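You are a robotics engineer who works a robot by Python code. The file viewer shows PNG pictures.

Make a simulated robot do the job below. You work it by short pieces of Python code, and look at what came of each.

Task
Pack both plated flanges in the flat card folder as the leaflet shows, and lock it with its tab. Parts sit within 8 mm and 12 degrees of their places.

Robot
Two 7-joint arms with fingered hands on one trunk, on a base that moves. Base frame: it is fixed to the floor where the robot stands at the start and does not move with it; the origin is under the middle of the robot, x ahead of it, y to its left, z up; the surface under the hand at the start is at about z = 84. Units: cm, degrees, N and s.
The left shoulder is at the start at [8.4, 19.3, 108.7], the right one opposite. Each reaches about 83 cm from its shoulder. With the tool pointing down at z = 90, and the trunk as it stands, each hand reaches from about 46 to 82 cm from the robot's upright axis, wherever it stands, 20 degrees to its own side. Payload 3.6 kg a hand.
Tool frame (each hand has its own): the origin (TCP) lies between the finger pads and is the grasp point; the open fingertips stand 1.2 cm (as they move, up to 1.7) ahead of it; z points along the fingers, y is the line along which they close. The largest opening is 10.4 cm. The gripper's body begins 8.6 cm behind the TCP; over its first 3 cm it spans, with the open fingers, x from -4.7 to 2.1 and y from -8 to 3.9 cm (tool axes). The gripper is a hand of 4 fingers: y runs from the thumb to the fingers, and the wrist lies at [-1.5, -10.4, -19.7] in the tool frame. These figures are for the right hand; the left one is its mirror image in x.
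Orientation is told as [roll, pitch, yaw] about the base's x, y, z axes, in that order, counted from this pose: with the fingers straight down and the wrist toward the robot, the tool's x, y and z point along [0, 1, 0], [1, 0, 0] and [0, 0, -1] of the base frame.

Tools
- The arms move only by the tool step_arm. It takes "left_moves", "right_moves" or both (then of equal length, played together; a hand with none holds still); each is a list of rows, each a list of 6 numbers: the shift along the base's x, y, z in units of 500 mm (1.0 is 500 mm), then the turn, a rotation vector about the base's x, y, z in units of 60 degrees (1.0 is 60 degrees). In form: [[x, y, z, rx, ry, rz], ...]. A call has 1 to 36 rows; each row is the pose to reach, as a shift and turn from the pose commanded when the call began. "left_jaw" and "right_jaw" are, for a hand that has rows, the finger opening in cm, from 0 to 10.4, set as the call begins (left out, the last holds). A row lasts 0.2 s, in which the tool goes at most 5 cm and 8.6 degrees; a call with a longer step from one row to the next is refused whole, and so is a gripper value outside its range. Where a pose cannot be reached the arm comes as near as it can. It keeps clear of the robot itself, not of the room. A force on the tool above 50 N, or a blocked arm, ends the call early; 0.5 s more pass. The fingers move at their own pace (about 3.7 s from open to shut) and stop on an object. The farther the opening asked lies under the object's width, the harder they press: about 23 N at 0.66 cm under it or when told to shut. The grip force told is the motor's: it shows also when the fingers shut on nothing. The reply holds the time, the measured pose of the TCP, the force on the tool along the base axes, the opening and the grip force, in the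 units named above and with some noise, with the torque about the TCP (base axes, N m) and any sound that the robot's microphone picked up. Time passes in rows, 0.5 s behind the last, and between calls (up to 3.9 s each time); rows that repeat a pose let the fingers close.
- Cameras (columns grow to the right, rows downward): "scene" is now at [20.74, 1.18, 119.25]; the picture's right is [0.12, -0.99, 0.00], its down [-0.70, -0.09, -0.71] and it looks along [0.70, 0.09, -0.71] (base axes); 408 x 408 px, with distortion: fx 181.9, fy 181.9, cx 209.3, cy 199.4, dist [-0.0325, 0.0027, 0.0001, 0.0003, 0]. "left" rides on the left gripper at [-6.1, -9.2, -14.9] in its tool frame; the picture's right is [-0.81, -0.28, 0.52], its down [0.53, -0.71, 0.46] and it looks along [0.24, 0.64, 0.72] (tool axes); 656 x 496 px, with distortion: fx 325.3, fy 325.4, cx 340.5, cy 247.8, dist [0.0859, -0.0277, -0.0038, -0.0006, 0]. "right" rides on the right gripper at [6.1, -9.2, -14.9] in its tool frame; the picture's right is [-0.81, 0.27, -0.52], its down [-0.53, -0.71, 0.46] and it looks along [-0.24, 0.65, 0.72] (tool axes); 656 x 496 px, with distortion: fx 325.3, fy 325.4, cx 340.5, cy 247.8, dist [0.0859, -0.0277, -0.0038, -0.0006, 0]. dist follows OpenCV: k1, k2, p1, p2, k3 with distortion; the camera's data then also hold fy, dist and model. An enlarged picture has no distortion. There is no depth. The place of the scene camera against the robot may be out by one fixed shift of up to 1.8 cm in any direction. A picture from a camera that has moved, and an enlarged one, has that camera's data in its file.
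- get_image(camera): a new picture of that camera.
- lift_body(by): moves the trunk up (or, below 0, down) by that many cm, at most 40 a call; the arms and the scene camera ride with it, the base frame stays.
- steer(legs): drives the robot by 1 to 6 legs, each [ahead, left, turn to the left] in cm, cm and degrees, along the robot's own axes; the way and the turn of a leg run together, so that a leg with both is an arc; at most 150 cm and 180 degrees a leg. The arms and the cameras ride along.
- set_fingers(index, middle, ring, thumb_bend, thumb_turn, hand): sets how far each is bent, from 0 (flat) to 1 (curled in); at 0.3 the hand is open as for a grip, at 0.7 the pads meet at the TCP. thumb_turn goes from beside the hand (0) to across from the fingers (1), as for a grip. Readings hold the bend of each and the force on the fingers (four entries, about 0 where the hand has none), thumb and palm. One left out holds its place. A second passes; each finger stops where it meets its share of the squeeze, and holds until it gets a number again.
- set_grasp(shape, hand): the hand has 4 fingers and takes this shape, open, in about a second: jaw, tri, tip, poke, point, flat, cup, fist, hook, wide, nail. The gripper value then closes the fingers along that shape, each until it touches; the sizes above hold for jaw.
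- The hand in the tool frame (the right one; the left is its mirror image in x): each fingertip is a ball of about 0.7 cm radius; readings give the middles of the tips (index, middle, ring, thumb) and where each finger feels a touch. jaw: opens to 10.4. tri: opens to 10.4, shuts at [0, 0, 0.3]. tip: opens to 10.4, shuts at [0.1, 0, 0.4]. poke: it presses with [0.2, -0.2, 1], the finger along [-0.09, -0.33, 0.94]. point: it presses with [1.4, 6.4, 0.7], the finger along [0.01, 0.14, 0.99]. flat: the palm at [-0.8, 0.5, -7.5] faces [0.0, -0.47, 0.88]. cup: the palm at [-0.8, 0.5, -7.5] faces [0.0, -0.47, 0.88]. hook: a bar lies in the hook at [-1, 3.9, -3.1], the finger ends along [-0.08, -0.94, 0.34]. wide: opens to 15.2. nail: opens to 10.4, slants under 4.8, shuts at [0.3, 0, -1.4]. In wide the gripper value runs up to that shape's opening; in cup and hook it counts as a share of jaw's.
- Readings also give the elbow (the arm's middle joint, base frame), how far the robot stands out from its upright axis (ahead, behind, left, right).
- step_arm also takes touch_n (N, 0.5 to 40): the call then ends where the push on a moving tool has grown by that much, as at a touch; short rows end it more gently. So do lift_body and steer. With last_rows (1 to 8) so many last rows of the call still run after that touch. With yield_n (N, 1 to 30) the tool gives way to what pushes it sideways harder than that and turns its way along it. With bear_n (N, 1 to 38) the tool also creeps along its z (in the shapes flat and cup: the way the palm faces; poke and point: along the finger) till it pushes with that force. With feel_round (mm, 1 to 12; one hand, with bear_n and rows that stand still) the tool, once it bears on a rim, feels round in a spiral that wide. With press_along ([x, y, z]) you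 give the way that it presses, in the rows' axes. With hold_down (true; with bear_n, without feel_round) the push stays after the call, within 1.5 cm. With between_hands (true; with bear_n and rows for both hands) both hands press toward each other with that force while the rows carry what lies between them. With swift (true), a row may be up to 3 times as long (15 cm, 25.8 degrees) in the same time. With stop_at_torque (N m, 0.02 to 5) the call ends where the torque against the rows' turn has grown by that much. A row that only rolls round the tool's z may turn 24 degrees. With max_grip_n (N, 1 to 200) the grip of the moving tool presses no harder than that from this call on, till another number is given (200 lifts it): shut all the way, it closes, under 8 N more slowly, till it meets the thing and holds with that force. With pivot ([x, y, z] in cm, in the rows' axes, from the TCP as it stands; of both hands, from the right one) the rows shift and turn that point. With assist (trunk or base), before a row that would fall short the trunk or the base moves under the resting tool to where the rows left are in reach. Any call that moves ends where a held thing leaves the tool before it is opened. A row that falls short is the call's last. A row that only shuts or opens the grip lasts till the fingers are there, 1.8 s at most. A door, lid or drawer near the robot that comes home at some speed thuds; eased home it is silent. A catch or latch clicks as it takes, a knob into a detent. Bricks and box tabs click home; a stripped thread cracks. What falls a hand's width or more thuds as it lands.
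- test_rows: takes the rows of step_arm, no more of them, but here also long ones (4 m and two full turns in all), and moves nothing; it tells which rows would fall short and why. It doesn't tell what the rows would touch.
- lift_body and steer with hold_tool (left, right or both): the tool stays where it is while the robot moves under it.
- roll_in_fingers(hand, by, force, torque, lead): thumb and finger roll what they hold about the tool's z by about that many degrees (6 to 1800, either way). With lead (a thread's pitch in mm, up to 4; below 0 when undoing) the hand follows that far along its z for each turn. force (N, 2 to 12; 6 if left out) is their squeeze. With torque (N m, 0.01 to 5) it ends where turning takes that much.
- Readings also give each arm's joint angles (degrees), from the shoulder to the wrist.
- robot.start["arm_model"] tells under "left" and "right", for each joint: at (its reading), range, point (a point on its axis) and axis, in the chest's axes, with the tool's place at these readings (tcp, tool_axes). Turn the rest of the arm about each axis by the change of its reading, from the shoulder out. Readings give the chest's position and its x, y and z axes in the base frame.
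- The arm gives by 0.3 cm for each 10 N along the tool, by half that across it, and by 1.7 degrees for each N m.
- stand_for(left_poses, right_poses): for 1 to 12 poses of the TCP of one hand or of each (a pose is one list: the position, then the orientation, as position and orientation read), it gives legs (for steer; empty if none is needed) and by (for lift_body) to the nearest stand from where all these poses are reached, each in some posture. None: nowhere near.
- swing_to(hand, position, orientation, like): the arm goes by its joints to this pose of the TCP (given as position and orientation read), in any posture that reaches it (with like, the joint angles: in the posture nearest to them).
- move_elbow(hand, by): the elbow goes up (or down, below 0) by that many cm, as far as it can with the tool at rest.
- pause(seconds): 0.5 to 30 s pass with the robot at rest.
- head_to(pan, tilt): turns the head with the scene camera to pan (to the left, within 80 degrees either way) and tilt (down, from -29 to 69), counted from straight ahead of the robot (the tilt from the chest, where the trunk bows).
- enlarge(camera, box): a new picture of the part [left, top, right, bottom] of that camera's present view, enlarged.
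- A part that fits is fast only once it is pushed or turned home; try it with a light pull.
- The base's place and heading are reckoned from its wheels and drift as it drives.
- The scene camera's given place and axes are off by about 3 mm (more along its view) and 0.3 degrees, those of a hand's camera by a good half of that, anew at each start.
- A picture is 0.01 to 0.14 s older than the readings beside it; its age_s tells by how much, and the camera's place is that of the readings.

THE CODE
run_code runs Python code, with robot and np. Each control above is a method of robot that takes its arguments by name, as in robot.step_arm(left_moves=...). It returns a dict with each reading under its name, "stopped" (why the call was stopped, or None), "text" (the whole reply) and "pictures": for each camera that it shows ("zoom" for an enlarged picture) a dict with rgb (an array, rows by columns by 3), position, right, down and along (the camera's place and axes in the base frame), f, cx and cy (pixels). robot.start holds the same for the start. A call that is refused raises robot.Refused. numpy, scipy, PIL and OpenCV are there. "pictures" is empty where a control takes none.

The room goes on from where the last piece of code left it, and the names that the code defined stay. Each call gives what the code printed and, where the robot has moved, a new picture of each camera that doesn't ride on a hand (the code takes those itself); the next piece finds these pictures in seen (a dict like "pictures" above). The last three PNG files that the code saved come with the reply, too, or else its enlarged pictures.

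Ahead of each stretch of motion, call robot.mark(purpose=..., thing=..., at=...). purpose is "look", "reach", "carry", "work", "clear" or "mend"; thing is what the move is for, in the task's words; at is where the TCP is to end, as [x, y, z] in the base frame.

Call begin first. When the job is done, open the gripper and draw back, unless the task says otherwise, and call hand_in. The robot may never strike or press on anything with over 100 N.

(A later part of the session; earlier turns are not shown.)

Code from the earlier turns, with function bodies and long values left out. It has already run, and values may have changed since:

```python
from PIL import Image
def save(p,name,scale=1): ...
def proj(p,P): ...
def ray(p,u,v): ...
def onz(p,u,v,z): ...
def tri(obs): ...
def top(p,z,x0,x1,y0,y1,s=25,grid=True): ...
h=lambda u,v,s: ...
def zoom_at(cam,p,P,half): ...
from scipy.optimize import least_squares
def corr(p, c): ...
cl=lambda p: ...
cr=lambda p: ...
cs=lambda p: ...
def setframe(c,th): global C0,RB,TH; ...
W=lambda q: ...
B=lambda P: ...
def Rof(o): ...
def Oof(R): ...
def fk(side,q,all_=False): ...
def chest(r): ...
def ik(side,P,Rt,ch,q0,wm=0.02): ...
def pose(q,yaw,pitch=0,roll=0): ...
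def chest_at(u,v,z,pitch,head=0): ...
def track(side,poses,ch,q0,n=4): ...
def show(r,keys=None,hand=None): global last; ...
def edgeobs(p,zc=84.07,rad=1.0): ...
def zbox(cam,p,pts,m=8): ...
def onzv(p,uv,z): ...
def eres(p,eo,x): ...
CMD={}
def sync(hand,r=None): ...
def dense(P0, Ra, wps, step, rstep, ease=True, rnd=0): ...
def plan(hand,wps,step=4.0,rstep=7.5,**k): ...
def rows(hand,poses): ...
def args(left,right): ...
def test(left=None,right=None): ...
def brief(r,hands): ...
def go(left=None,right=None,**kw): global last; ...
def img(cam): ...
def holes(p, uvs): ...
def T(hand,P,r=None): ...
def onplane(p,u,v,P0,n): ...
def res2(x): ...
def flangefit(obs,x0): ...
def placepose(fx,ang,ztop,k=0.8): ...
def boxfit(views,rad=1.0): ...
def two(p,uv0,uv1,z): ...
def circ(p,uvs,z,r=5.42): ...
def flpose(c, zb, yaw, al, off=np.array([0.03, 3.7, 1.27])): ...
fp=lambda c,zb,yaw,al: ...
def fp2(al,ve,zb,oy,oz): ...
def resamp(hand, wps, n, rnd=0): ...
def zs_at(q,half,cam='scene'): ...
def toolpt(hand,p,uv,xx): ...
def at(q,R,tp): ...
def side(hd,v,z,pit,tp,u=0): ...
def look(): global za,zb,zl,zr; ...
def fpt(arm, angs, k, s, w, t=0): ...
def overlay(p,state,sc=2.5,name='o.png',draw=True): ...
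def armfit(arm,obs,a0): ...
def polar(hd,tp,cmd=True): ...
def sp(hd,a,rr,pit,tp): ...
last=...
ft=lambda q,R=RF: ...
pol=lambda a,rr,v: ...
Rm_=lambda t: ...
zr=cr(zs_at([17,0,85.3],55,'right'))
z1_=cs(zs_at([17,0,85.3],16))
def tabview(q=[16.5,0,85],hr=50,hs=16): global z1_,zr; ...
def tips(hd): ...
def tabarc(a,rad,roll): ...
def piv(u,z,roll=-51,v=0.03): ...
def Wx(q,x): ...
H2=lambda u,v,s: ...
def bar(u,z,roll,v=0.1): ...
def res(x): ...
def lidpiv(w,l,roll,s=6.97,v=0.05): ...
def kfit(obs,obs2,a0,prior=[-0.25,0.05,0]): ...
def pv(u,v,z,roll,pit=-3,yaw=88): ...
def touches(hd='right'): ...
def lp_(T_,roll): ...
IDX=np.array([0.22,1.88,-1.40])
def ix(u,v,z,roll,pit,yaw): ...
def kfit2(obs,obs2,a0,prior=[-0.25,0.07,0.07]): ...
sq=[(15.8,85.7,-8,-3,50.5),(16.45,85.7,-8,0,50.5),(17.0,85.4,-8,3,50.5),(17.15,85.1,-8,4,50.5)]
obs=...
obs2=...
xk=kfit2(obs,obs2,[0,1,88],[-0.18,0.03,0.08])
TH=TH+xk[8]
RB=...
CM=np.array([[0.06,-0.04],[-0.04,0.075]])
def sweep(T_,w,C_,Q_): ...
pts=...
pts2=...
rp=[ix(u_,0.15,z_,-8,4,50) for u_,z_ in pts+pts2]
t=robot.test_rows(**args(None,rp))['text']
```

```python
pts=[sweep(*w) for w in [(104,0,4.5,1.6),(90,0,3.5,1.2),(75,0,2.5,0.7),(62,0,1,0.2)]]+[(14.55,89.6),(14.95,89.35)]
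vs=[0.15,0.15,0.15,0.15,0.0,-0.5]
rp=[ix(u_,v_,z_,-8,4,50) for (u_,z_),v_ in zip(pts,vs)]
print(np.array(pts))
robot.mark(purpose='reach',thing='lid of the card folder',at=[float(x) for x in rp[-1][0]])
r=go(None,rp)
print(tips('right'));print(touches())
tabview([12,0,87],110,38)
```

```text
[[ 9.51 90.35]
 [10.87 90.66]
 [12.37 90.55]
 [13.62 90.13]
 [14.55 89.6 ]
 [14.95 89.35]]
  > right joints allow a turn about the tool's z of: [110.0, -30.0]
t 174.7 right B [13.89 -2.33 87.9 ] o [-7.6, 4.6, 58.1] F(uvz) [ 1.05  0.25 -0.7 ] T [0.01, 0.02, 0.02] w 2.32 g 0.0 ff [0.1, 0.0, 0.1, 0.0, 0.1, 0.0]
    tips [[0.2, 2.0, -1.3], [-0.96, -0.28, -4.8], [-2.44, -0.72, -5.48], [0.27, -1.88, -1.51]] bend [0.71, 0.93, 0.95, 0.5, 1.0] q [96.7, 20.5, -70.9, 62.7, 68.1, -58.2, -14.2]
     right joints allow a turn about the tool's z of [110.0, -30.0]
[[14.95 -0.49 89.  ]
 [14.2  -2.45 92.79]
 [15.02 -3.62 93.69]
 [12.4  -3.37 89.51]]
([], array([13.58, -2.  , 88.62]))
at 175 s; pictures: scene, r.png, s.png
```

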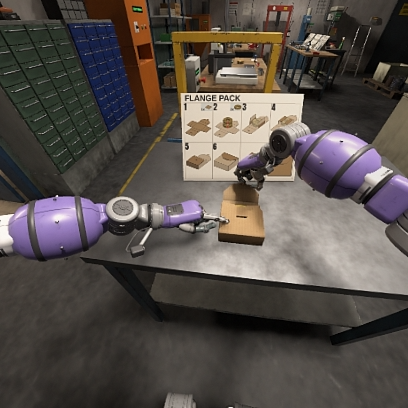

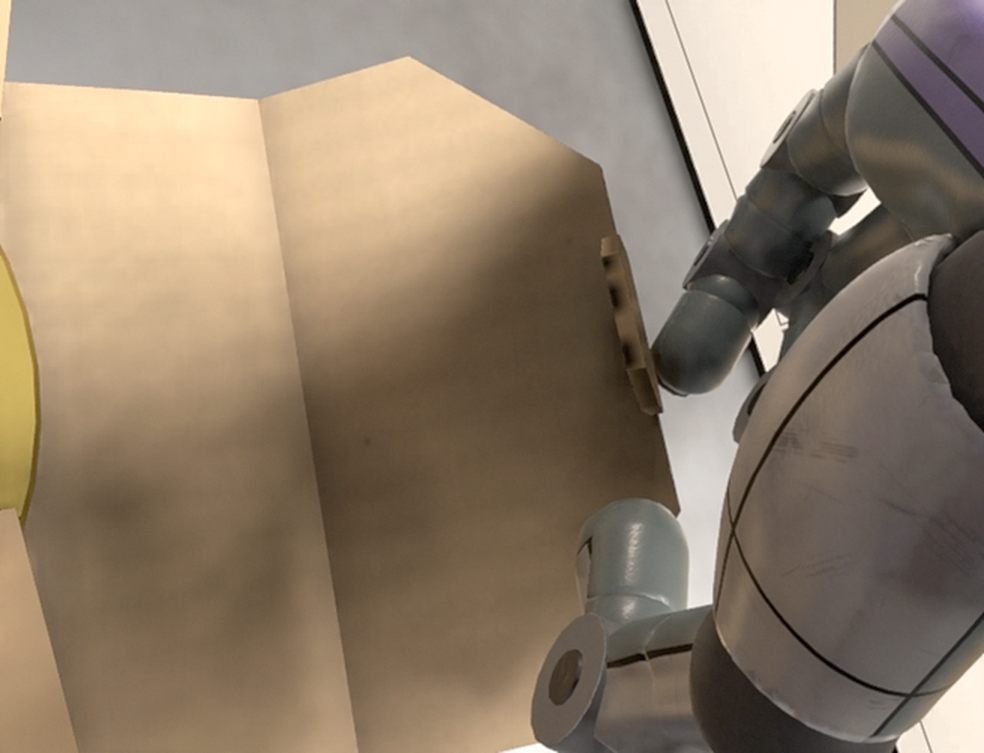

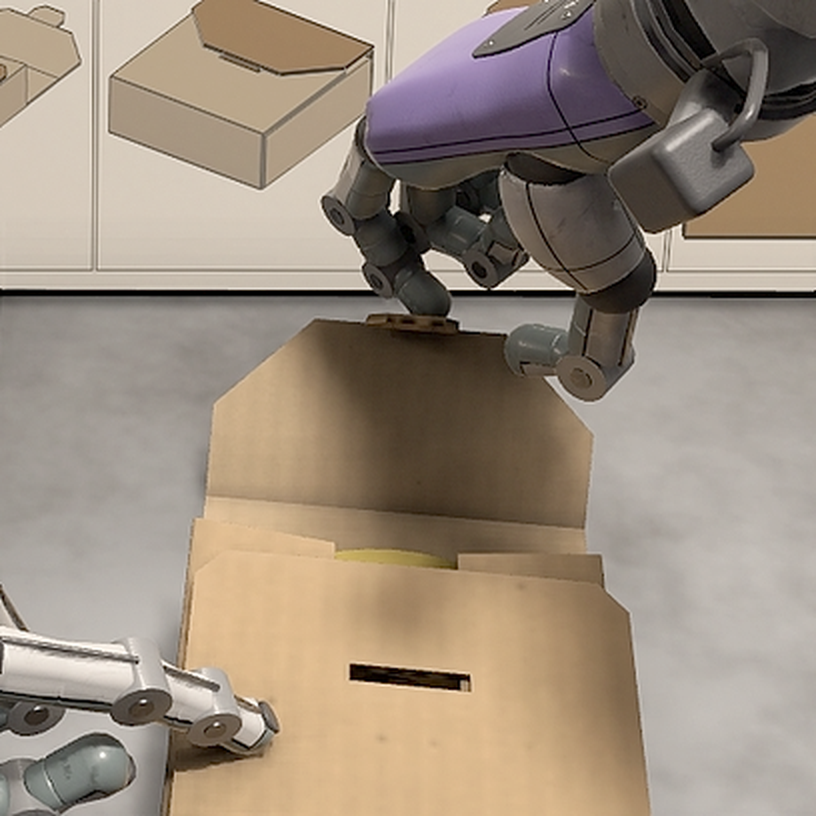

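```python
def allfit(ho,so,aK,aF=[90,88],prior=[-0.12,0.08,0.08],show=True):
    # ho, so: lists of (pic, scale, arm, point, pixel) for hand and scene cameras
    def res(x):
        b=x[6:9];A={'K':x[:3],'F':x[9:11]}
        e=[(proj(p,Wx(fpt(a,A[a],*pt),b)+x[3:6]@RB.T)-H2(*uv,sc))*0.6 for p,sc,a,pt,uv in ho]+[(proj(p,Wx(fpt(a,A[a],*pt),b))-H2(*uv,sc))*0.9 for p,sc,a,pt,uv in so]
        return np.concatenate(e+[(x[3:6]-prior)*6,2e-2*(x[:3]-aK),b*[6,6,0.7],0.2*(x[9:11]-aF)])
    s=least_squares(res,list(aK)+[0]*6+list(aF));x=s.x
    print('K',x[:3],'handoff',x[3:6],'box',x[6:9],'F',x[9:],'maxres',np.abs(s.fun).max().round(2))
    print('tab tip',fpt('K',x[:3],2,1.98,0,0),'tab hinge',fpt('K',x[:3],2,0,0,0),'slot',fpt('F',x[9:],1,5.67,0,-0.15),fpt('F',x[9:],1,6.23,0,-0.15))
    return x
SL=[(1,6.23,1.6,-0.15),(1,6.23,-1.6,-0.15),(1,5.67,-1.6,-0.15),(1,5.67,1.6,-0.15)]
ho=[(zr,1.5,'K',pt,uv) for pt,uv in [((1,0.07,5.98,0.15),(259,99)),((1,2.98,5.98,0.15),(409,56)),((1,5.98,3.0,0.15),(601,166)),((1,5.98,-3.0,0.15),(681,513)),((2,1.98,0.9,0.15),(601,254))]]
so=[(z1_,2,'K',pt,uv) for pt,uv in [((1,0.07,5.98,0.15),(206,496)),((1,0.07,-5.98,0.15),(585,528)),((1,2.98,5.98,0.15),(214,404)),((1,2.98,-5.98,0.15),(593,435)),((1,5.98,3.0,0.15),(314,320))]]+[(z1_,2,'F',pt,uv) for pt,uv in zip(SL,[(350,663),(470,674),(471,691),(349,680)])]
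xa=allfit(ho,so,[0,52,88])
```

```text
K [-1.38 48.87 87.14] handoff [-0.2   0.16  0.1 ] box [-0.02  0.04 -0.  ] F [91.59 88.28] maxres 1.47
tab tip [12.97  0.   89.83] tab hinge [14.36  0.   88.42] slot [-0.22  0.   88.24] [ 0.34  0.   88.24]
at 175 s; pictures: none, as the robot has not moved
```

```python
OFF=np.array([-0.05,0.18]);OR=(-8,4,50);VV=-4.6
def ballp(w,l,s,F): return fpt('K',[w,l],1,s,0,-0.85)[[0,2]]+OFF-CM@np.array(F)
def nailp(w,l,s,F): return fpt('K',[w,l],1,s,0,-0.15)[[0,2]]+[0.45,0.72]+OFF-CM@np.array(F)
ap=[(15.25,-1.5,89.3),(15.3,-3.0,89.0),(15.0,-4.2,88.3),(14.2,VV,87.35),(13.25,VV,86.8)]
fo=[ballp(3,59,3.1,(0.7,-0.3)),ballp(12,63,2.94,(1.5,0)),ballp(24,68,2.73,(2.5,0)),ballp(36,72,2.54,(2.5,0)),nailp(50,72,2.05,(2.5,0.6)),nailp(63,71,2.05,(2.4,1)),nailp(74,69.5,2.05,(2.2,1.2)),nailp(81,68,2.05,(2.2,1.3)),nailp(84,67,2.05,(2.2,1.3))]
print(np.array(fo))
rp=[ix(*p_,*OR) for p_ in ap]+[ix(u_,VV,z_,*OR) for u_,z_ in fo]
t=robot.test_rows(**args(None,rp))['text'];print(t)
if t.startswith('every'):
    robot.mark(purpose='work',thing='lid of the card folder',at=[float(x) for x in rp[-1][0]])
    r=go(None,rp)
    print(tips('right'));print(touches())
    tabview([2,-1,89],120,30)
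```

```text
[[12.42 86.91]
 [11.67 87.88]
 [10.5  88.92]
 [ 9.32 89.62]
 [ 8.09 90.2 ]
 [ 6.94 90.47]
 [ 5.95 90.51]
 [ 5.32 90.46]
 [ 5.05 90.43]]
every row is in reach
right fingertips at the last pose, as now bent (base frame): [[75.4, -14.7, 90.0], [74.8, -16.7, 93.9], [75.9, -17.8, 94.9], [73.3, -17.9, 90.6]]
  > right joints allow a turn about the tool's z of: [190.0, -110.0]
t 177.9 right B [ 3.98 -6.54 89.  ] o [-7.7, 4.5, 58.2] F(uvz) [-0.45  1.07 -0.5 ] T [-0.02, 0.02, 0.0] w 2.19 g 0.1 ff [0.0, 0.0, 0.1, 0.0, 0.1, 0.0]
    tips [[0.3, 1.85, -1.44], [-0.96, -0.28, -4.8], [-2.44, -0.72, -5.48], [0.27, -1.88, -1.51]] bend [0.72, 0.93, 0.95, 0.5, 1.0] q [91.4, 40.1, -70.7, 97.7, 62.2, -62.6, 2.4]
     right joints allow a turn about the tool's z of [190.0, -110.0]
[[ 4.86 -4.73 90.24]
 [ 4.28 -6.66 93.89]
 [ 5.1  -7.82 94.8 ]
 [ 2.49 -7.59 90.6 ]]
([], array([ 3.67, -6.2 , 89.72]))
at 178 s; pictures: scene, r.png, s.png
```

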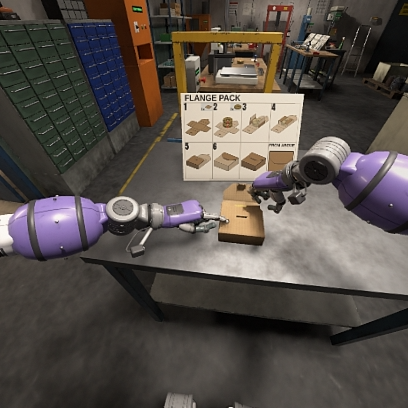

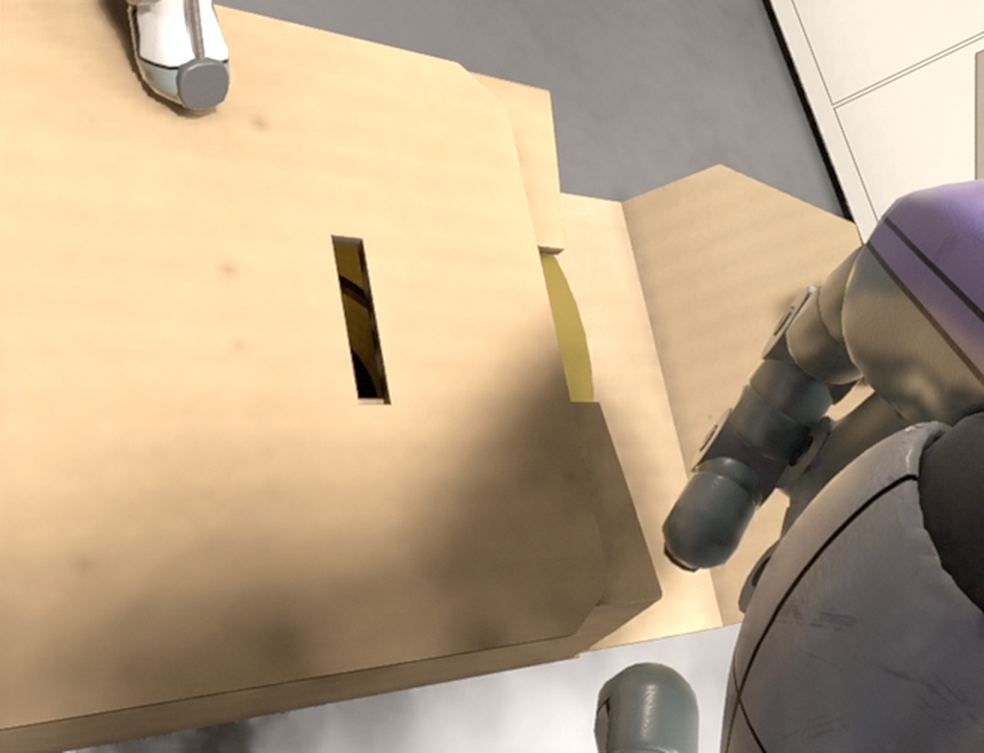

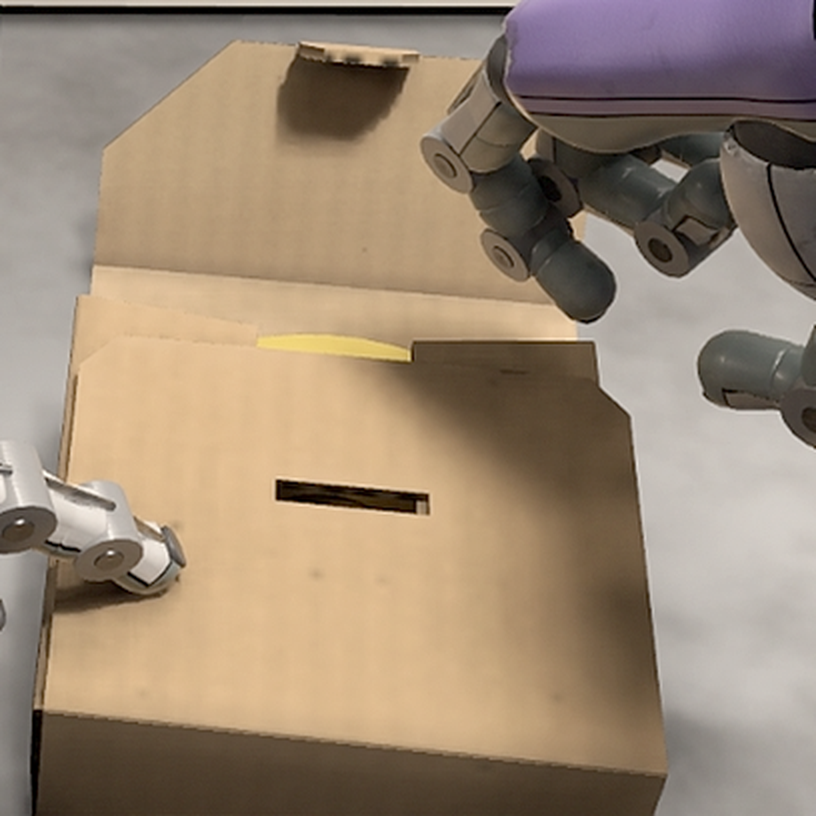

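```python
OR=(2,14,50);VV=-5.1
def nailp(w,l,s,F): return fpt('K',[w,l],1,s,0,-0.15)[[0,2]]+[0.62,0.58]+OFF-CM@np.array(F)
ap=resamp('right',[ix(8.5,-5.6,90.1,-4,8,50),ix(12.3,-7.0,88.6,0,12,50),ix(14.0,-7.0,86.4,*OR),ix(14.0,-5.7,85.25,*OR),ix(13.5,VV,85.1,*OR)],10,0.6)
OFF=np.array([-0.02,0.2])
fo=[(12.8,85.45),(12.1,85.45),(11.55,85.2),ballp(0,78,0.95,(3.0,-0.3)),ballp(3,80,0.95,(4.5,-1.2)),ballp(10,79,0.9,(5,-2.2)),ballp(19,76,0.85,(5,-2.8)),nailp(30,72,0.4,(5,-1.5)),nailp(42,68,0.4,(4.5,0)),nailp(52,66,0.4,(4.5,0.8))]
print(np.array(fo))
rp=ap+[ix(u_,VV,z_,*OR) for u_,z_ in fo]
print(np.array([B(P_+R_@IDX) for P_,R_ in ap]))
t=robot.test_rows(**args(None,rp+[ix(5,VV,89.3,*OR)]))['text'];print(t)
if t.startswith('every'):
    robot.mark(purpose='mend',thing='back wall and lid of the card folder',at=[float(x) for x in rp[-1][0]])
    r=go(None,rp)
    print(tips('right'));print(touches())
    tabview([6,-1,88],120,36)
```

```text
[[12.8  85.45]
 [12.1  85.45]
 [11.55 85.2 ]
 [11.14 85.22]
 [10.94 85.66]
 [10.71 86.32]
 [10.43 87.06]
 [10.04 87.79]
 [ 9.54 88.4 ]
 [ 8.97 88.85]]
[[ 5.74 -4.8  90.37]
 [ 7.23 -5.23 90.22]
 [ 8.6  -5.64 90.03]
 [ 9.88 -6.11 89.56]
 [11.15 -6.58 89.06]
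 [12.43 -6.98 88.38]
 [13.33 -7.   87.27]
 [13.99 -6.66 86.11]
 [13.87 -5.63 85.28]
 [13.5  -5.1  85.1 ]]
every row is in reach
right fingertips at the last pose, as now bent (base frame): [[75.2, -15.3, 89.1], [75.7, -17.0, 92.9], [77.0, -18.0, 93.6], [73.4, -18.3, 90.2]]
  > right joints allow a turn about the tool's z of: [130.0, -40.0]
t 182.3 right B [ 7.7  -6.84 87.84] o [2.3, 14.5, 58.0] F(uvz) [3.76 0.17 0.2 ] T [0.0, 0.0, -0.06] w 2.27 g 0.0 ff [3.7, 0.1, 0.1, 0.0, 0.1, 0.0]
    tips [[0.31, 1.73, -1.54], [-0.96, -0.28, -4.8], [-2.44, -0.72, -5.48], [0.27, -1.88, -1.51]] bend [0.72, 0.93, 0.95, 0.5, 1.0] q [96.4, 27.9, -70.7, 70.3, 76.4, -70.6, -11.2]
     right_touch [[0.64, 1.17, -0.85], None, None, None]
     right joints allow a turn about the tool's z of [130.0, -40.0]
[[ 8.84 -5.1  88.91]
 [ 9.18 -6.88 92.52]
 [10.15 -8.06 93.23]
 [ 6.62 -7.8  89.78]]
([array([ 8.11, -5.42, 88.39])], array([ 7.59, -6.48, 88.61]))
at 182 s; pictures: scene, r.png, s.png
```

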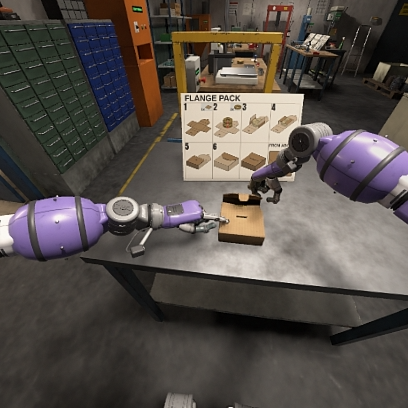

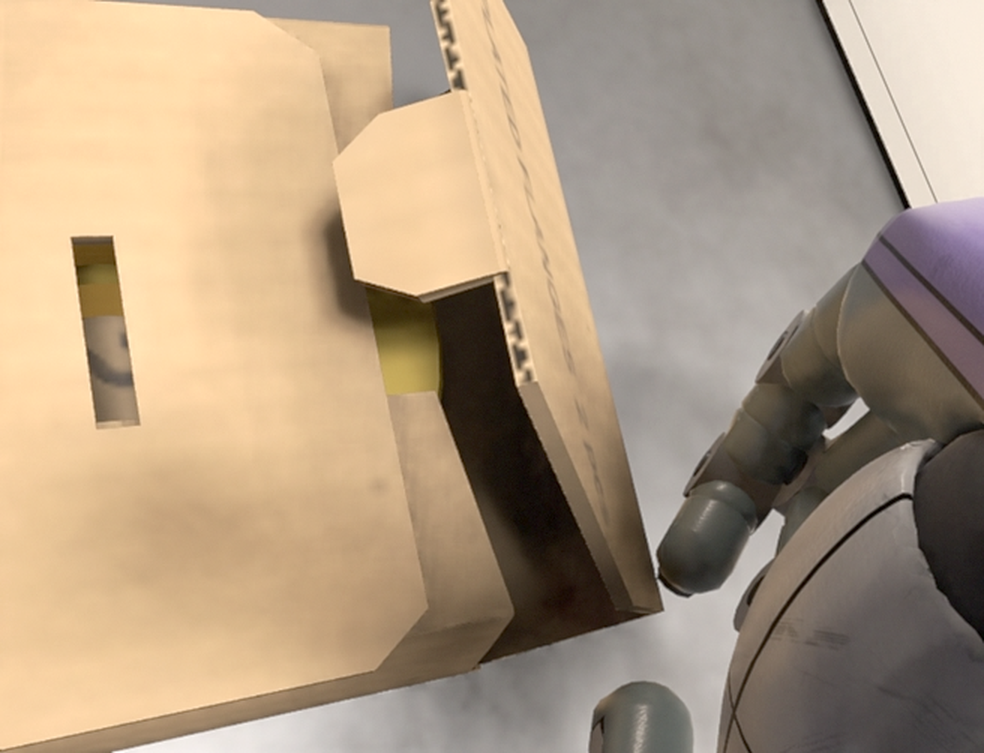

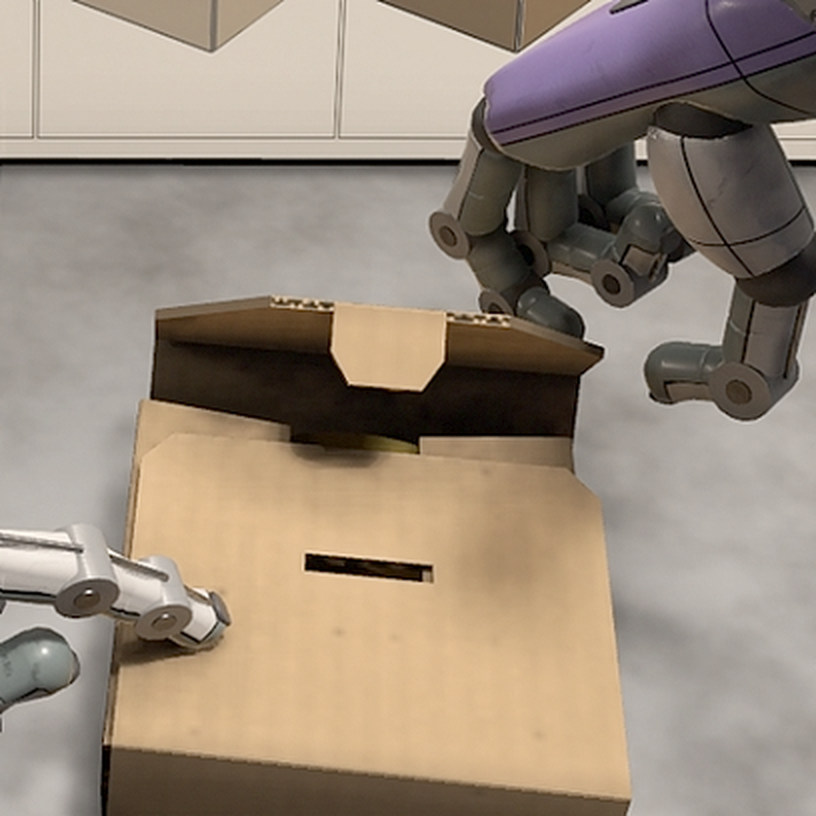

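```python
ho=[(zr,1.5,'K',pt,uv) for pt,uv in [((2,1.98,0.9,-0.15),(333,160)),((2,1.98,-0.9,-0.15),(354,279)),((1,5.98,-3.0,-0.15),(536,382)),((1,5.98,-3.0,0.15),(517,386)),((1,0,-5.98,-0.15),(663,610)),((1,2.98,-5.98,-0.15),(634,610))]]+[(zr,1.5,'F',pt,uv) for pt,uv in zip(SL,[(113,236),(140,426),(96,429),(71,237)])]
so=[(z1_,2,'K',pt,uv) for pt,uv in [((2,1.98,0.9,-0.15),(348,386)),((2,1.98,-0.9,-0.15),(422,392)),((1,2.98,5.98,-0.15),(156,309)),((1,2.98,-5.98,-0.15),(604,348)),((1,5.98,3.0,-0.15),(271,295))]]+[(z1_,2,'F',pt,uv) for pt,uv in zip(SL+[(1,0,5.98,-0.15),(1,0,-5.98,-0.15)],[(305,553),(432,564),(433,583),(304,572),(111,745),(630,799)])]
xa=allfit(ho,so,[55,65,88])
def onlid(q,x):
    a=np.radians(x[0]+x[1]);d=(np.array(q)-x[3:6]-np.r_[x[6:8],0]-fpt('K',x[:3],1,0,0,0))[[0,2]];return d@[np.cos(a),np.sin(a)],d@[np.sin(a),-np.cos(a)]
print('contact s,d',onlid(touches()[0][0],xa),'ball',onlid(tips('right')[0],xa))
print(last['left_finger forces'],tips('left')[0])
```

```text
K [57.89 66.9  90.38] handoff [ 0.13  0.06 -0.04] box [-0.14  0.06 -0.05] F [91.37 87.36] maxres 1.49
tab tip [ 3.27  0.   91.55] tab hinge [ 4.88  0.   92.69] slot [-0.24  0.   88.35] [ 0.32  0.   88.37]
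contact s,d (np.float64(0.6332482448561304), np.float64(0.23110984940695045)) ball (np.float64(0.6380465082189176), np.float64(1.12572754357527))
[4.5, 0.1, 0.0, 0.0, 0.0, 0.1] [-2.42  4.11 88.76]
at 182 s; pictures: none, as the robot has not moved
```

```python
pin=lambda w,l,s=0.7:fpt('K',[w,l],1,s,0,-0.15)[[0,2]]
c0=B(CMD['right'][0]+CMD['right'][1]@IDX)[[0,2]]
pts=[c0+pin(w,l)-pin(*xa[:2])-CM@(np.array(F)-[3.8,0.3]) for w,l,F in [(62,67.5,(3.8,0.8)),(70,68.5,(3.7,1.6)),(77,69.5,(3.4,2.4)),(82,70.5,(3.2,3)),(84,71,(3.05,3.3))]]
print(np.array(pts))
rp=[ix(u_,VV+0.03*(i+1),z_,*OR) for i,(u_,z_) in enumerate(pts)]
robot.mark(purpose='work',thing='lid and tab of the card folder',at=[float(x) for x in rp[-1][0]])
r=go(None,rp)
print(tips('right'));print(touches())
tabview([2,-1.5,88.8],110,28)
```

```text
[[ 8.66 88.94]
 [ 8.06 89.06]
 [ 7.53 89.08]
 [ 7.14 89.04]
 [ 6.99 89.  ]]
  > right joints allow a turn about the tool's z of: [140.0, -50.0]
t 183.8 right B [ 5.84 -6.94 88.3 ] o [2.3, 14.2, 58.0] F(uvz) [ 3.   -0.93  5.4 ] T [0.06, -0.01, -0.06] w 2.07 g 0.1 ff [6.3, 0.0, 0.0, 0.0, 0.0, 0.1]
    tips [[0.3, 1.61, -1.59], [-0.96, -0.28, -4.8], [-2.44, -0.72, -5.48], [0.27, -1.88, -1.51]] bend [0.73, 0.93, 0.95, 0.5, 1.0] q [95.5, 31.0, -70.5, 77.4, 75.4, -71.3, -7.0]
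     right_touch [[0.73, 1.19, -0.85], None, None, None]
     right joints allow a turn about the tool's z of [140.0, -50.0]
[[ 6.92 -5.29 89.46]
 [ 7.3  -6.99 92.98]
 [ 8.27 -8.17 93.69]
 [ 4.75 -7.91 90.23]]
([array([ 6.19, -5.44, 88.86])], array([ 5.72, -6.58, 89.07]))
at 184 s; pictures: scene, r.png, s.png
```

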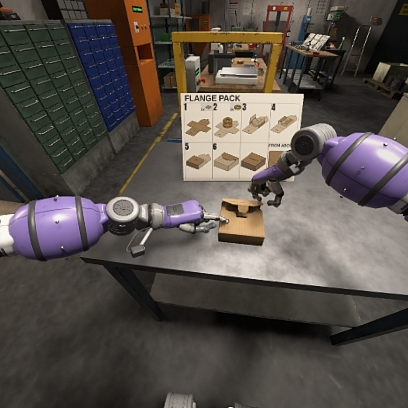

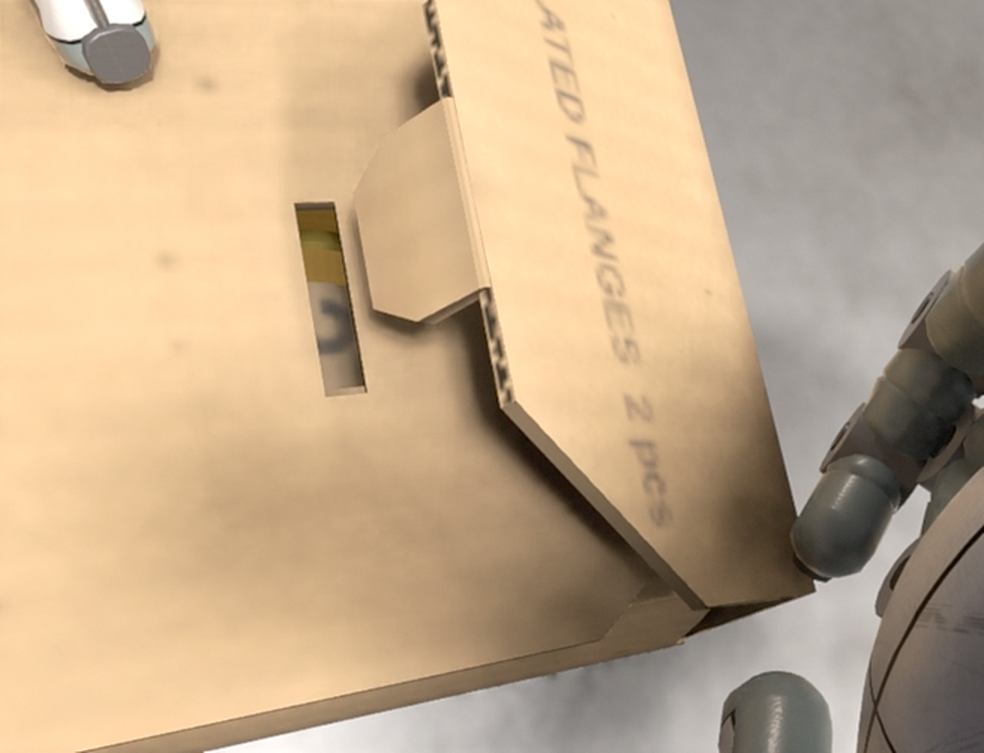

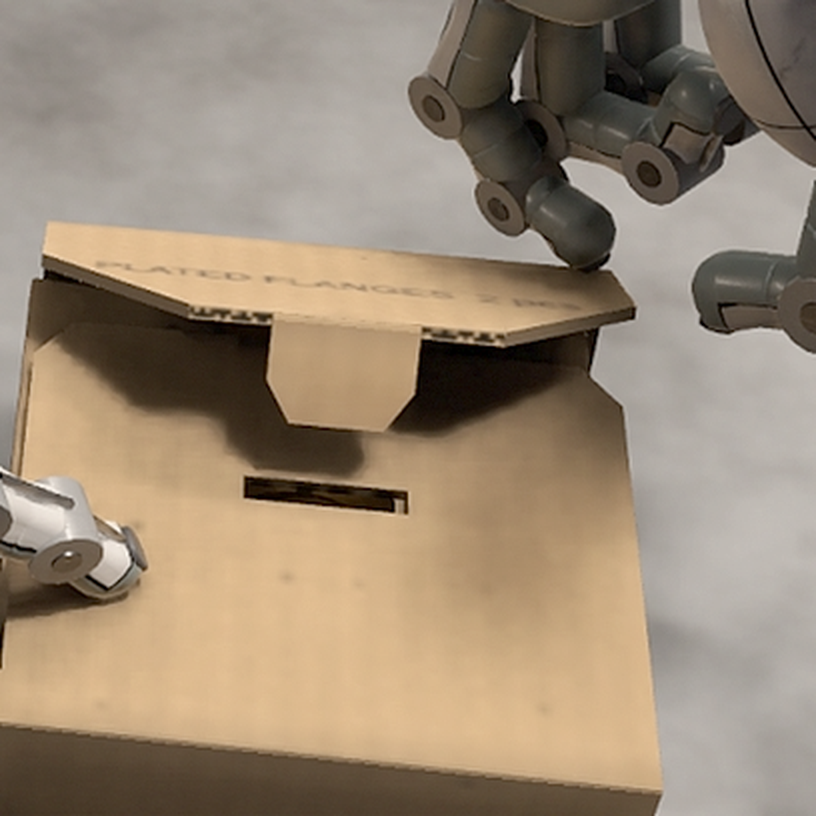

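```python
ho=[(zr,1.5,'K',pt,uv) for pt,uv in [((2,1.98,0.9,-0.15),(354,195)),((2,1.98,-0.9,-0.15),(373,308)),((1,5.98,-3.0,-0.15),(514,401)),((1,5.98,-3.0,0.15),(500,409)),((1,0,-5.98,-0.15),(816,591)),((1,2.98,-5.98,-0.15),(709,607))]]+[(zr,1.5,'F',pt,uv) for pt,uv in zip(SL,[(334,202),(367,392),(326,396),(295,203)])]
so=[(z1_,2,'K',pt,uv) for pt,uv in [((2,1.98,0.9,-0.15),(288,423)),((2,1.98,-0.9,-0.15),(384,432)),((1,2.98,5.98,-0.15),(42,254)),((1,2.98,-5.98,-0.15),(636,308)),((1,5.98,3.0,-0.15),(189,305)),((1,5.98,-3.0,-0.15),(506,334)),((1,0,5.98,-0.15),(48,222)),((1,0,-5.98,-0.15),(611,271))]]+[(z1_,2,'F',pt,uv) for pt,uv in zip(SL+[(1,0,-5.98,-0.15)],[(245,476),(408,490),(409,514),(244,498),(662,793)])]
xa=allfit(ho,so,[84,65,90],prior=[0.05,0.06,0])
print('contact s,d',onlid(touches()[0][0],xa),'ball',onlid(tips('right')[0],xa))
print(last['left_finger forces'],tips('left')[0])
```

```text
K [81.4  67.35 88.06] handoff [ 0.15  0.13 -0.16] box [-0.04  0.06 -0.15] F [90.01 88.47] maxres 1.03
tab tip [ 0.45  0.   89.84] tab hinge [ 1.53  0.   91.49] slot [-0.34  0.   88.38] [ 0.22  0.   88.39]
contact s,d (np.float64(0.800913797225713), np.float64(0.24538573762420995)) ball (np.float64(0.48848739577948064), np.float64(1.1334372595936777))
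[3.9, 0.0, 0.1, 0.2, 0.1, 0.0] [-2.53  4.2  88.67]
at 184 s; pictures: none, as the robot has not moved
```

```python
cc=B(CMD['right'][0]+CMD['right'][1]@IDX);c0=cc[[0,2]]
pts=[c0+pin(w,l,0.6)-pin(*xa[:2],0.6)-CM@(np.array(F)-[3.0,5.5]) for w,l,F in [(84,70.5,(3,6.6)),(85.3,74.5,(3,8.0))]]
print(cc,np.array(pts))
rp=[ix(u_,cc[1]+0.05*(i+1),z_,*OR) for i,(u_,z_) in enumerate(pts)]
robot.mark(purpose='work',thing='tab of the card folder',at=[float(x) for x in rp[-1][0]])
r=go(None,rp)
print(tips('right'));print(touches())
tabview([2,-1.5,88.8],110,28)
```

```text
[ 6.99 -4.95 89.  ] [[ 6.8  88.9 ]
 [ 6.72 88.76]]
  > right joints allow a turn about the tool's z of: [140.0, -50.0]
t 184.7 right B [ 5.57 -6.67 88.2 ] o [2.3, 13.9, 58.0] F(uvz) [ 3.68 -2.55 10.  ] T [0.17, 0.01, -0.06] w 2.18 g 0.1 ff [10.2, 0.0, 0.1, 0.1, 0.0, 0.0]
    tips [[0.3, 1.61, -1.59], [-0.96, -0.28, -4.8], [-2.44, -0.72, -5.48], [0.27, -1.88, -1.51]] bend [0.73, 0.93, 0.95, 0.5, 1.0] q [95.2, 31.5, -70.4, 78.4, 75.2, -71.0, -6.5]
     right_touch [[0.6, 1.33, -0.83], None, None, None]
     right joints allow a turn about the tool's z of [140.0, -50.0]
[[ 6.64 -5.03 89.37]
 [ 7.01 -6.75 92.89]
 [ 7.98 -7.93 93.59]
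 [ 4.46 -7.66 90.13]]
([array([ 6.1 , -5.17, 88.71])], array([ 5.45, -6.32, 88.97]))
at 185 s; pictures: scene, r.png, s.png
```

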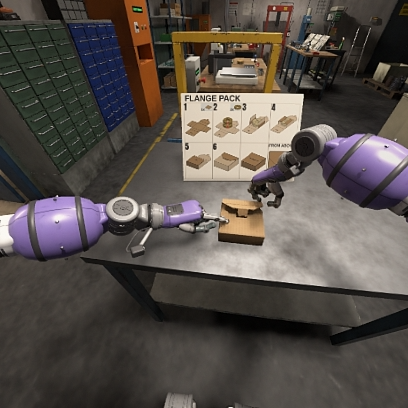

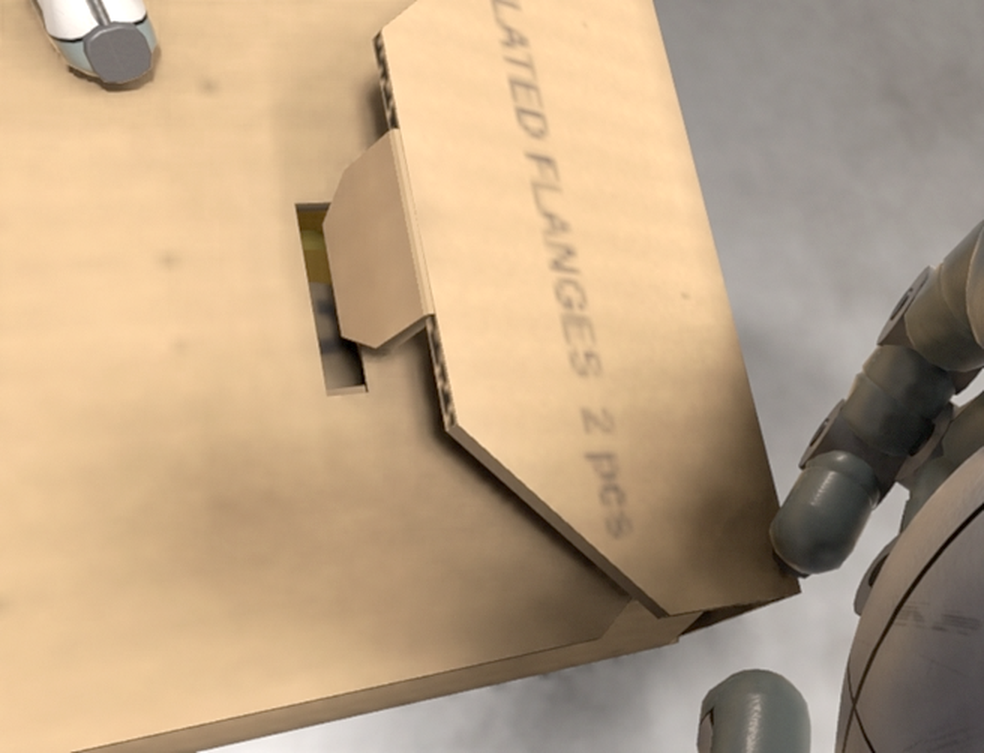

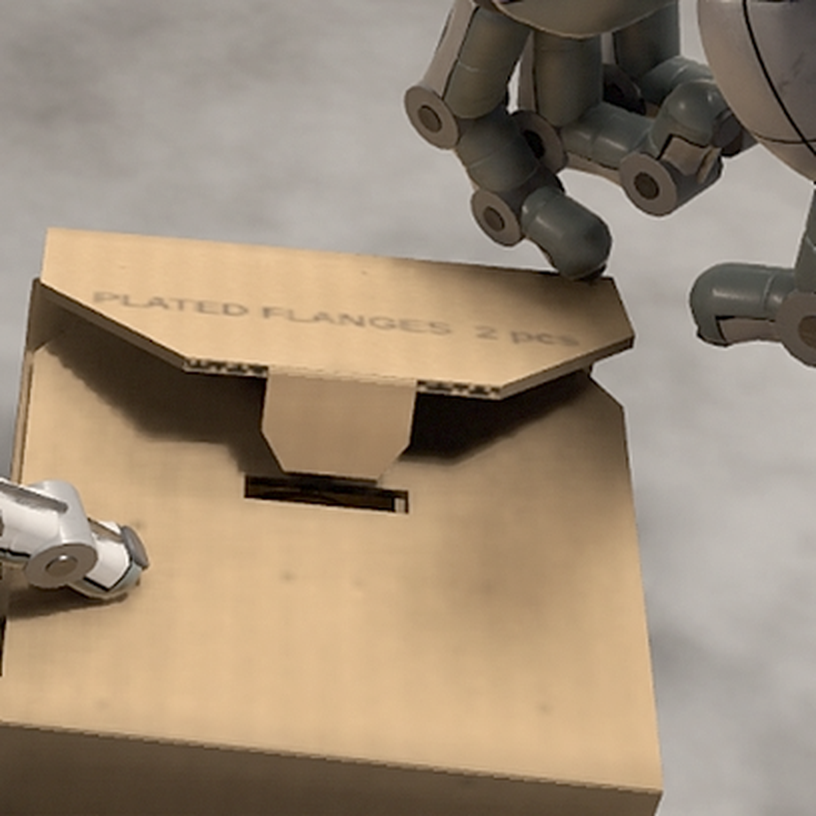

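```python
ho=[(zr,1.5,'K',pt,uv) for pt,uv in [((2,1.98,0.9,-0.15),(323,224)),((2,1.98,-0.9,-0.15),(341,335)),((1,5.98,-3.0,-0.15),(457,425)),((1,5.98,3.0,-0.15),(381,30)),((1,0,-5.98,-0.15),(800,593)),((1,2.98,-5.98,-0.15),(669,615))]]+[(zr,1.5,'F',pt,uv) for pt,uv in zip(SL[1:],[(368,391),(327,395),(296,204)])]
so=[(z1_,2,'K',pt,uv) for pt,uv in [((2,1.98,0.9,-0.15),(283,470)),((2,1.98,-0.9,-0.15),(378,479)),((1,2.98,5.98,-0.15),(39,279)),((1,2.98,-5.98,-0.15),(634,336)),((1,5.98,3.0,-0.15),(185,358)),((1,5.98,-3.0,-0.15),(501,387)),((1,0,5.98,-0.15),(48,228)),((1,0,-5.98,-0.15),(614,278))]]+[(z1_,2,'F',pt,uv) for pt,uv in zip(SL+[(1,0,-5.98,-0.15)],[(246,476),(408,490),(409,514),(244,497),(662,793)])]
xa=allfit(ho,so,[84,72,89],prior=[0.1,0.1,-0.1])
print('contact s,d',onlid(touches()[0][0],xa),'ball',onlid(tips('right')[0],xa))
print(last['left_finger forces'],tips('left')[0])
```

```text
K [85.17 72.29 88.03] handoff [ 0.09  0.11 -0.01] box [ 0.01  0.06 -0.25] F [89.35 89.2 ] maxres 1.3
tab tip [ 0.02  0.   88.92] tab hinge [ 0.84  0.   90.72] slot [-0.38  0.   88.37] [ 0.18  0.   88.39]
contact s,d (np.float64(0.45257684938584536), np.float64(0.127194903198752)) ball (np.float64(0.20302163274817417), np.float64(0.9434515916174866))
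[4.0, 0.0, 0.1, 0.0, 0.1, 0.0] [-2.55  4.25 88.72]
at 185 s; pictures: none, as the robot has not moved
```

```python
cc=B(CMD['right'][0]+CMD['right'][1]@IDX)
rp=[ix(cc[0]+du,cc[1],cc[2]+dz,*OR) for du,dz in [(-0.09,-0.06),(-0.09,-0.25),(-0.11,-0.48)]]
robot.mark(purpose='work',thing='tab of the card folder',at=[float(x) for x in rp[-1][0]])
r=go(None,rp)
print(tips('right'));print(touches())
tabview([2,-1.5,88.8],110,28)
```

```text
> right joints allow a turn about the tool's z of: [140.0, -50.0]
t 185.8 right B [ 5.53 -6.68 88.16] o [2.4, 13.2, 57.9] F(uvz) [ 3.87 -3.28 18.7 ] T [0.36, -0.05, -0.07] w 2.19 g 0.0 ff [19.0, 0.1, 0.0, 0.1, 0.0, 0.0]
    tips [[0.32, 1.7, -1.54], [-0.96, -0.28, -4.8], [-2.44, -0.72, -5.48], [0.27, -1.88, -1.51]] bend [0.73, 0.93, 0.95, 0.5, 1.0] q [94.8, 31.8, -70.2, 78.8, 75.1, -70.5, -6.4]
     right_touch [[0.63, 1.57, -0.82], None, None, None]
     right joints allow a turn about the tool's z of [140.0, -50.0]
[[ 6.64 -4.98 89.28]
 [ 6.95 -6.81 92.85]
 [ 7.91 -8.   93.56]
 [ 4.42 -7.68 90.07]]
([array([ 6.19, -4.98, 88.62])], array([ 5.41, -6.34, 88.93]))
at 186 s; pictures: scene, r.png, s.png
```

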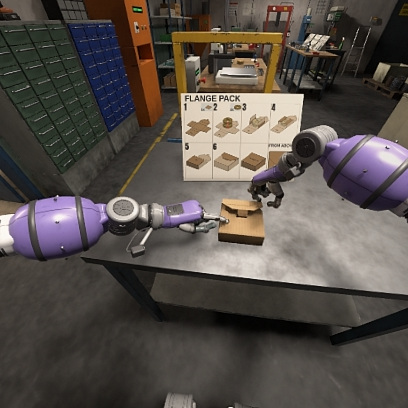

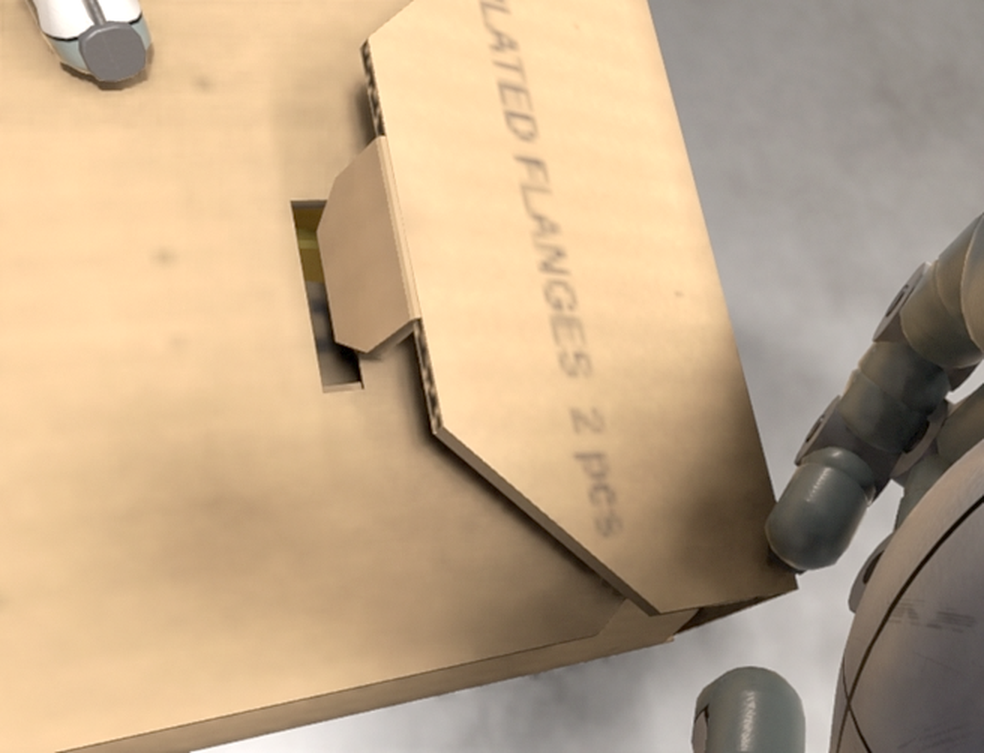

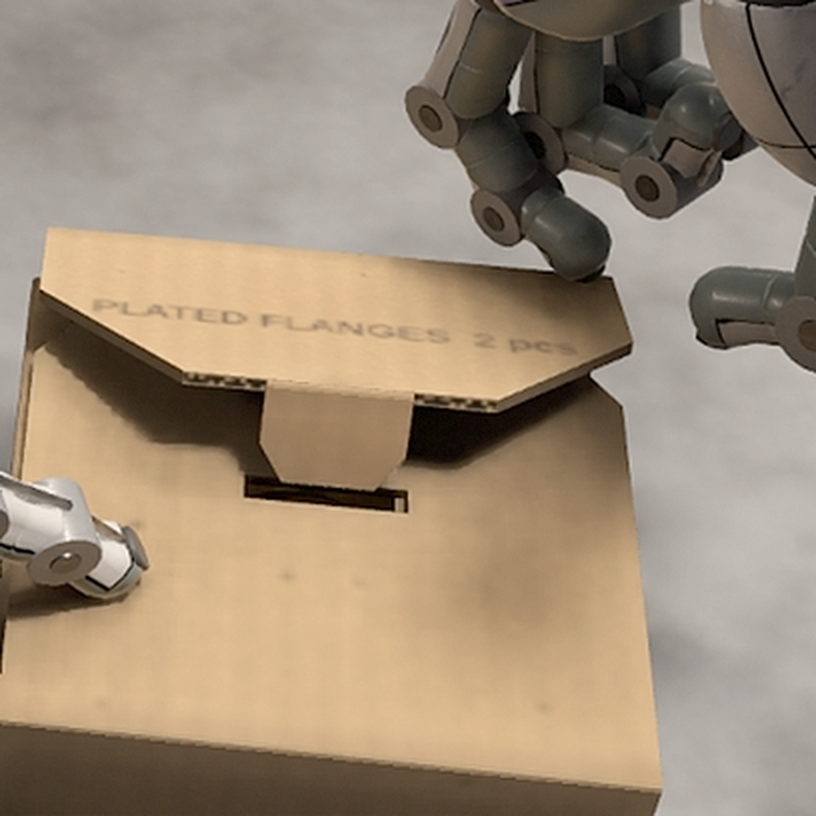

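```python
ho=[(zr,1.5,'K',pt,uv) for pt,uv in [((2,1.98,0.9,-0.15),(317,232)),((2,1.98,-0.9,-0.15),(335,342)),((1,5.98,-3.0,-0.15),(442,426)),((1,5.98,3.0,-0.15),(368,38)),((1,0,-5.98,-0.15),(798,588)),((1,2.98,-5.98,-0.15),(661,614))]]+[(zr,1.5,'F',pt,uv) for pt,uv in zip(SL[1:],[(364,388),(323,392),(290,201)])]
so=[(z1_,2,'K',pt,uv) for pt,uv in [((2,1.98,0.9,-0.15),(281,481)),((2,1.98,-0.9,-0.15),(377,490)),((1,2.98,5.98,-0.15),(39,288)),((1,2.98,-5.98,-0.15),(633,345)),((1,5.98,3.0,-0.15),(183,371)),((1,5.98,-3.0,-0.15),(498,401)),((1,0,5.98,-0.15),(48,227)),((1,0,-5.98,-0.15),(613,277))]]+[(z1_,2,'F',pt,uv) for pt,uv in zip(SL+[(1,0,-5.98,-0.15)],[(246,475),(408,490),(409,513),(244,497),(662,792)])]
xa=allfit(ho,so,[85,75,89],prior=[0.1,0.1,-0.05])
z2=cr(zs_at([0,-1,88.6],22,'right'));Image.fromarray(np.clip(z2['rgb'].astype(float)**0.7*6,0,255).astype(np.uint8)).save('r.png')
```

```text
K [85.03 75.48 88.49] handoff [ 0.06  0.17 -0.01] box [ 0.    0.05 -0.21] F [89.34 89.17] maxres 1.22
tab tip [ 0.03  0.   88.57] tab hinge [ 0.74  0.   90.42] slot [-0.38  0.   88.38] [ 0.18  0.   88.39]
at 186 s; pictures: r.png
```

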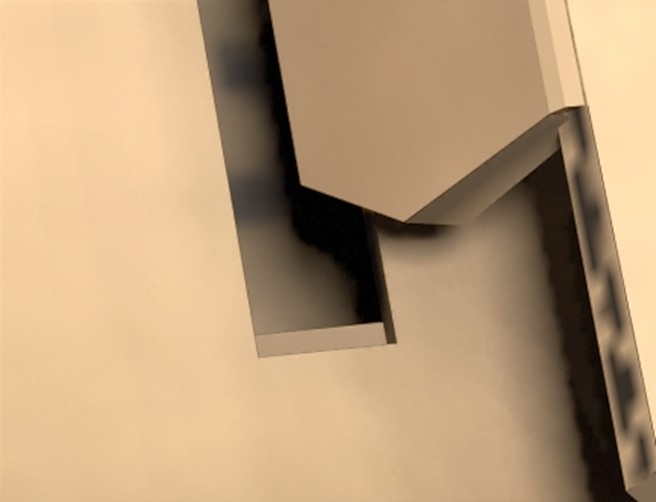

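```python
NC=np.array([0.65,1.25,-0.85])
def nc(q,roll,pit,yaw=50): return at(q,Rof([roll,pit,TH+yaw]),NC)
cc=B(CMD['right'][0]+CMD['right'][1]@NC)
rp=[nc(cc+[du,0,dz],ro,pi) for du,dz,ro,pi in [(-0.07,0.25,2,14),(-0.08,0.28,1.5,13),(-0.08,0.26,0.5,11),(-0.08,0.22,-0.5,9)]]
robot.mark(purpose='work',thing='tab of the card folder',at=[float(x) for x in rp[-1][0]])
r=go(None,rp)
print(tips('right'));print(touches())
tabview([2,-1.5,88.8],110,28)
```

```text
> right joints allow a turn about the tool's z of: [150.0, -60.0]
t 187.1 right B [ 5.53 -6.69 88.18] o [-0.5, 8.4, 57.9] F(uvz) [ 2.77 -3.93 17.  ] T [0.32, -0.02, -0.09] w 2.21 g 0.1 ff [16.8, 0.1, 0.0, 0.1, 0.1, 0.0]
    tips [[0.26, 1.87, -1.25], [-0.96, -0.28, -4.8], [-2.44, -0.72, -5.48], [0.27, -1.88, -1.51]] bend [0.71, 0.93, 0.95, 0.5, 1.0] q [92.5, 35.3, -69.3, 85.0, 71.8, -65.5, -5.0]
     right_touch [[0.64, 1.63, -0.61], None, None, None]
     right joints allow a turn about the tool's z of [150.0, -60.0]
[[ 6.64 -4.96 89.14]
 [ 6.51 -6.96 92.98]
 [ 7.42 -8.17 93.73]
 [ 4.26 -7.76 89.95]]
([array([ 6.14, -4.97, 88.54])], array([ 5.33, -6.37, 88.95]))
at 187 s; pictures: scene, r.png, s.png
```

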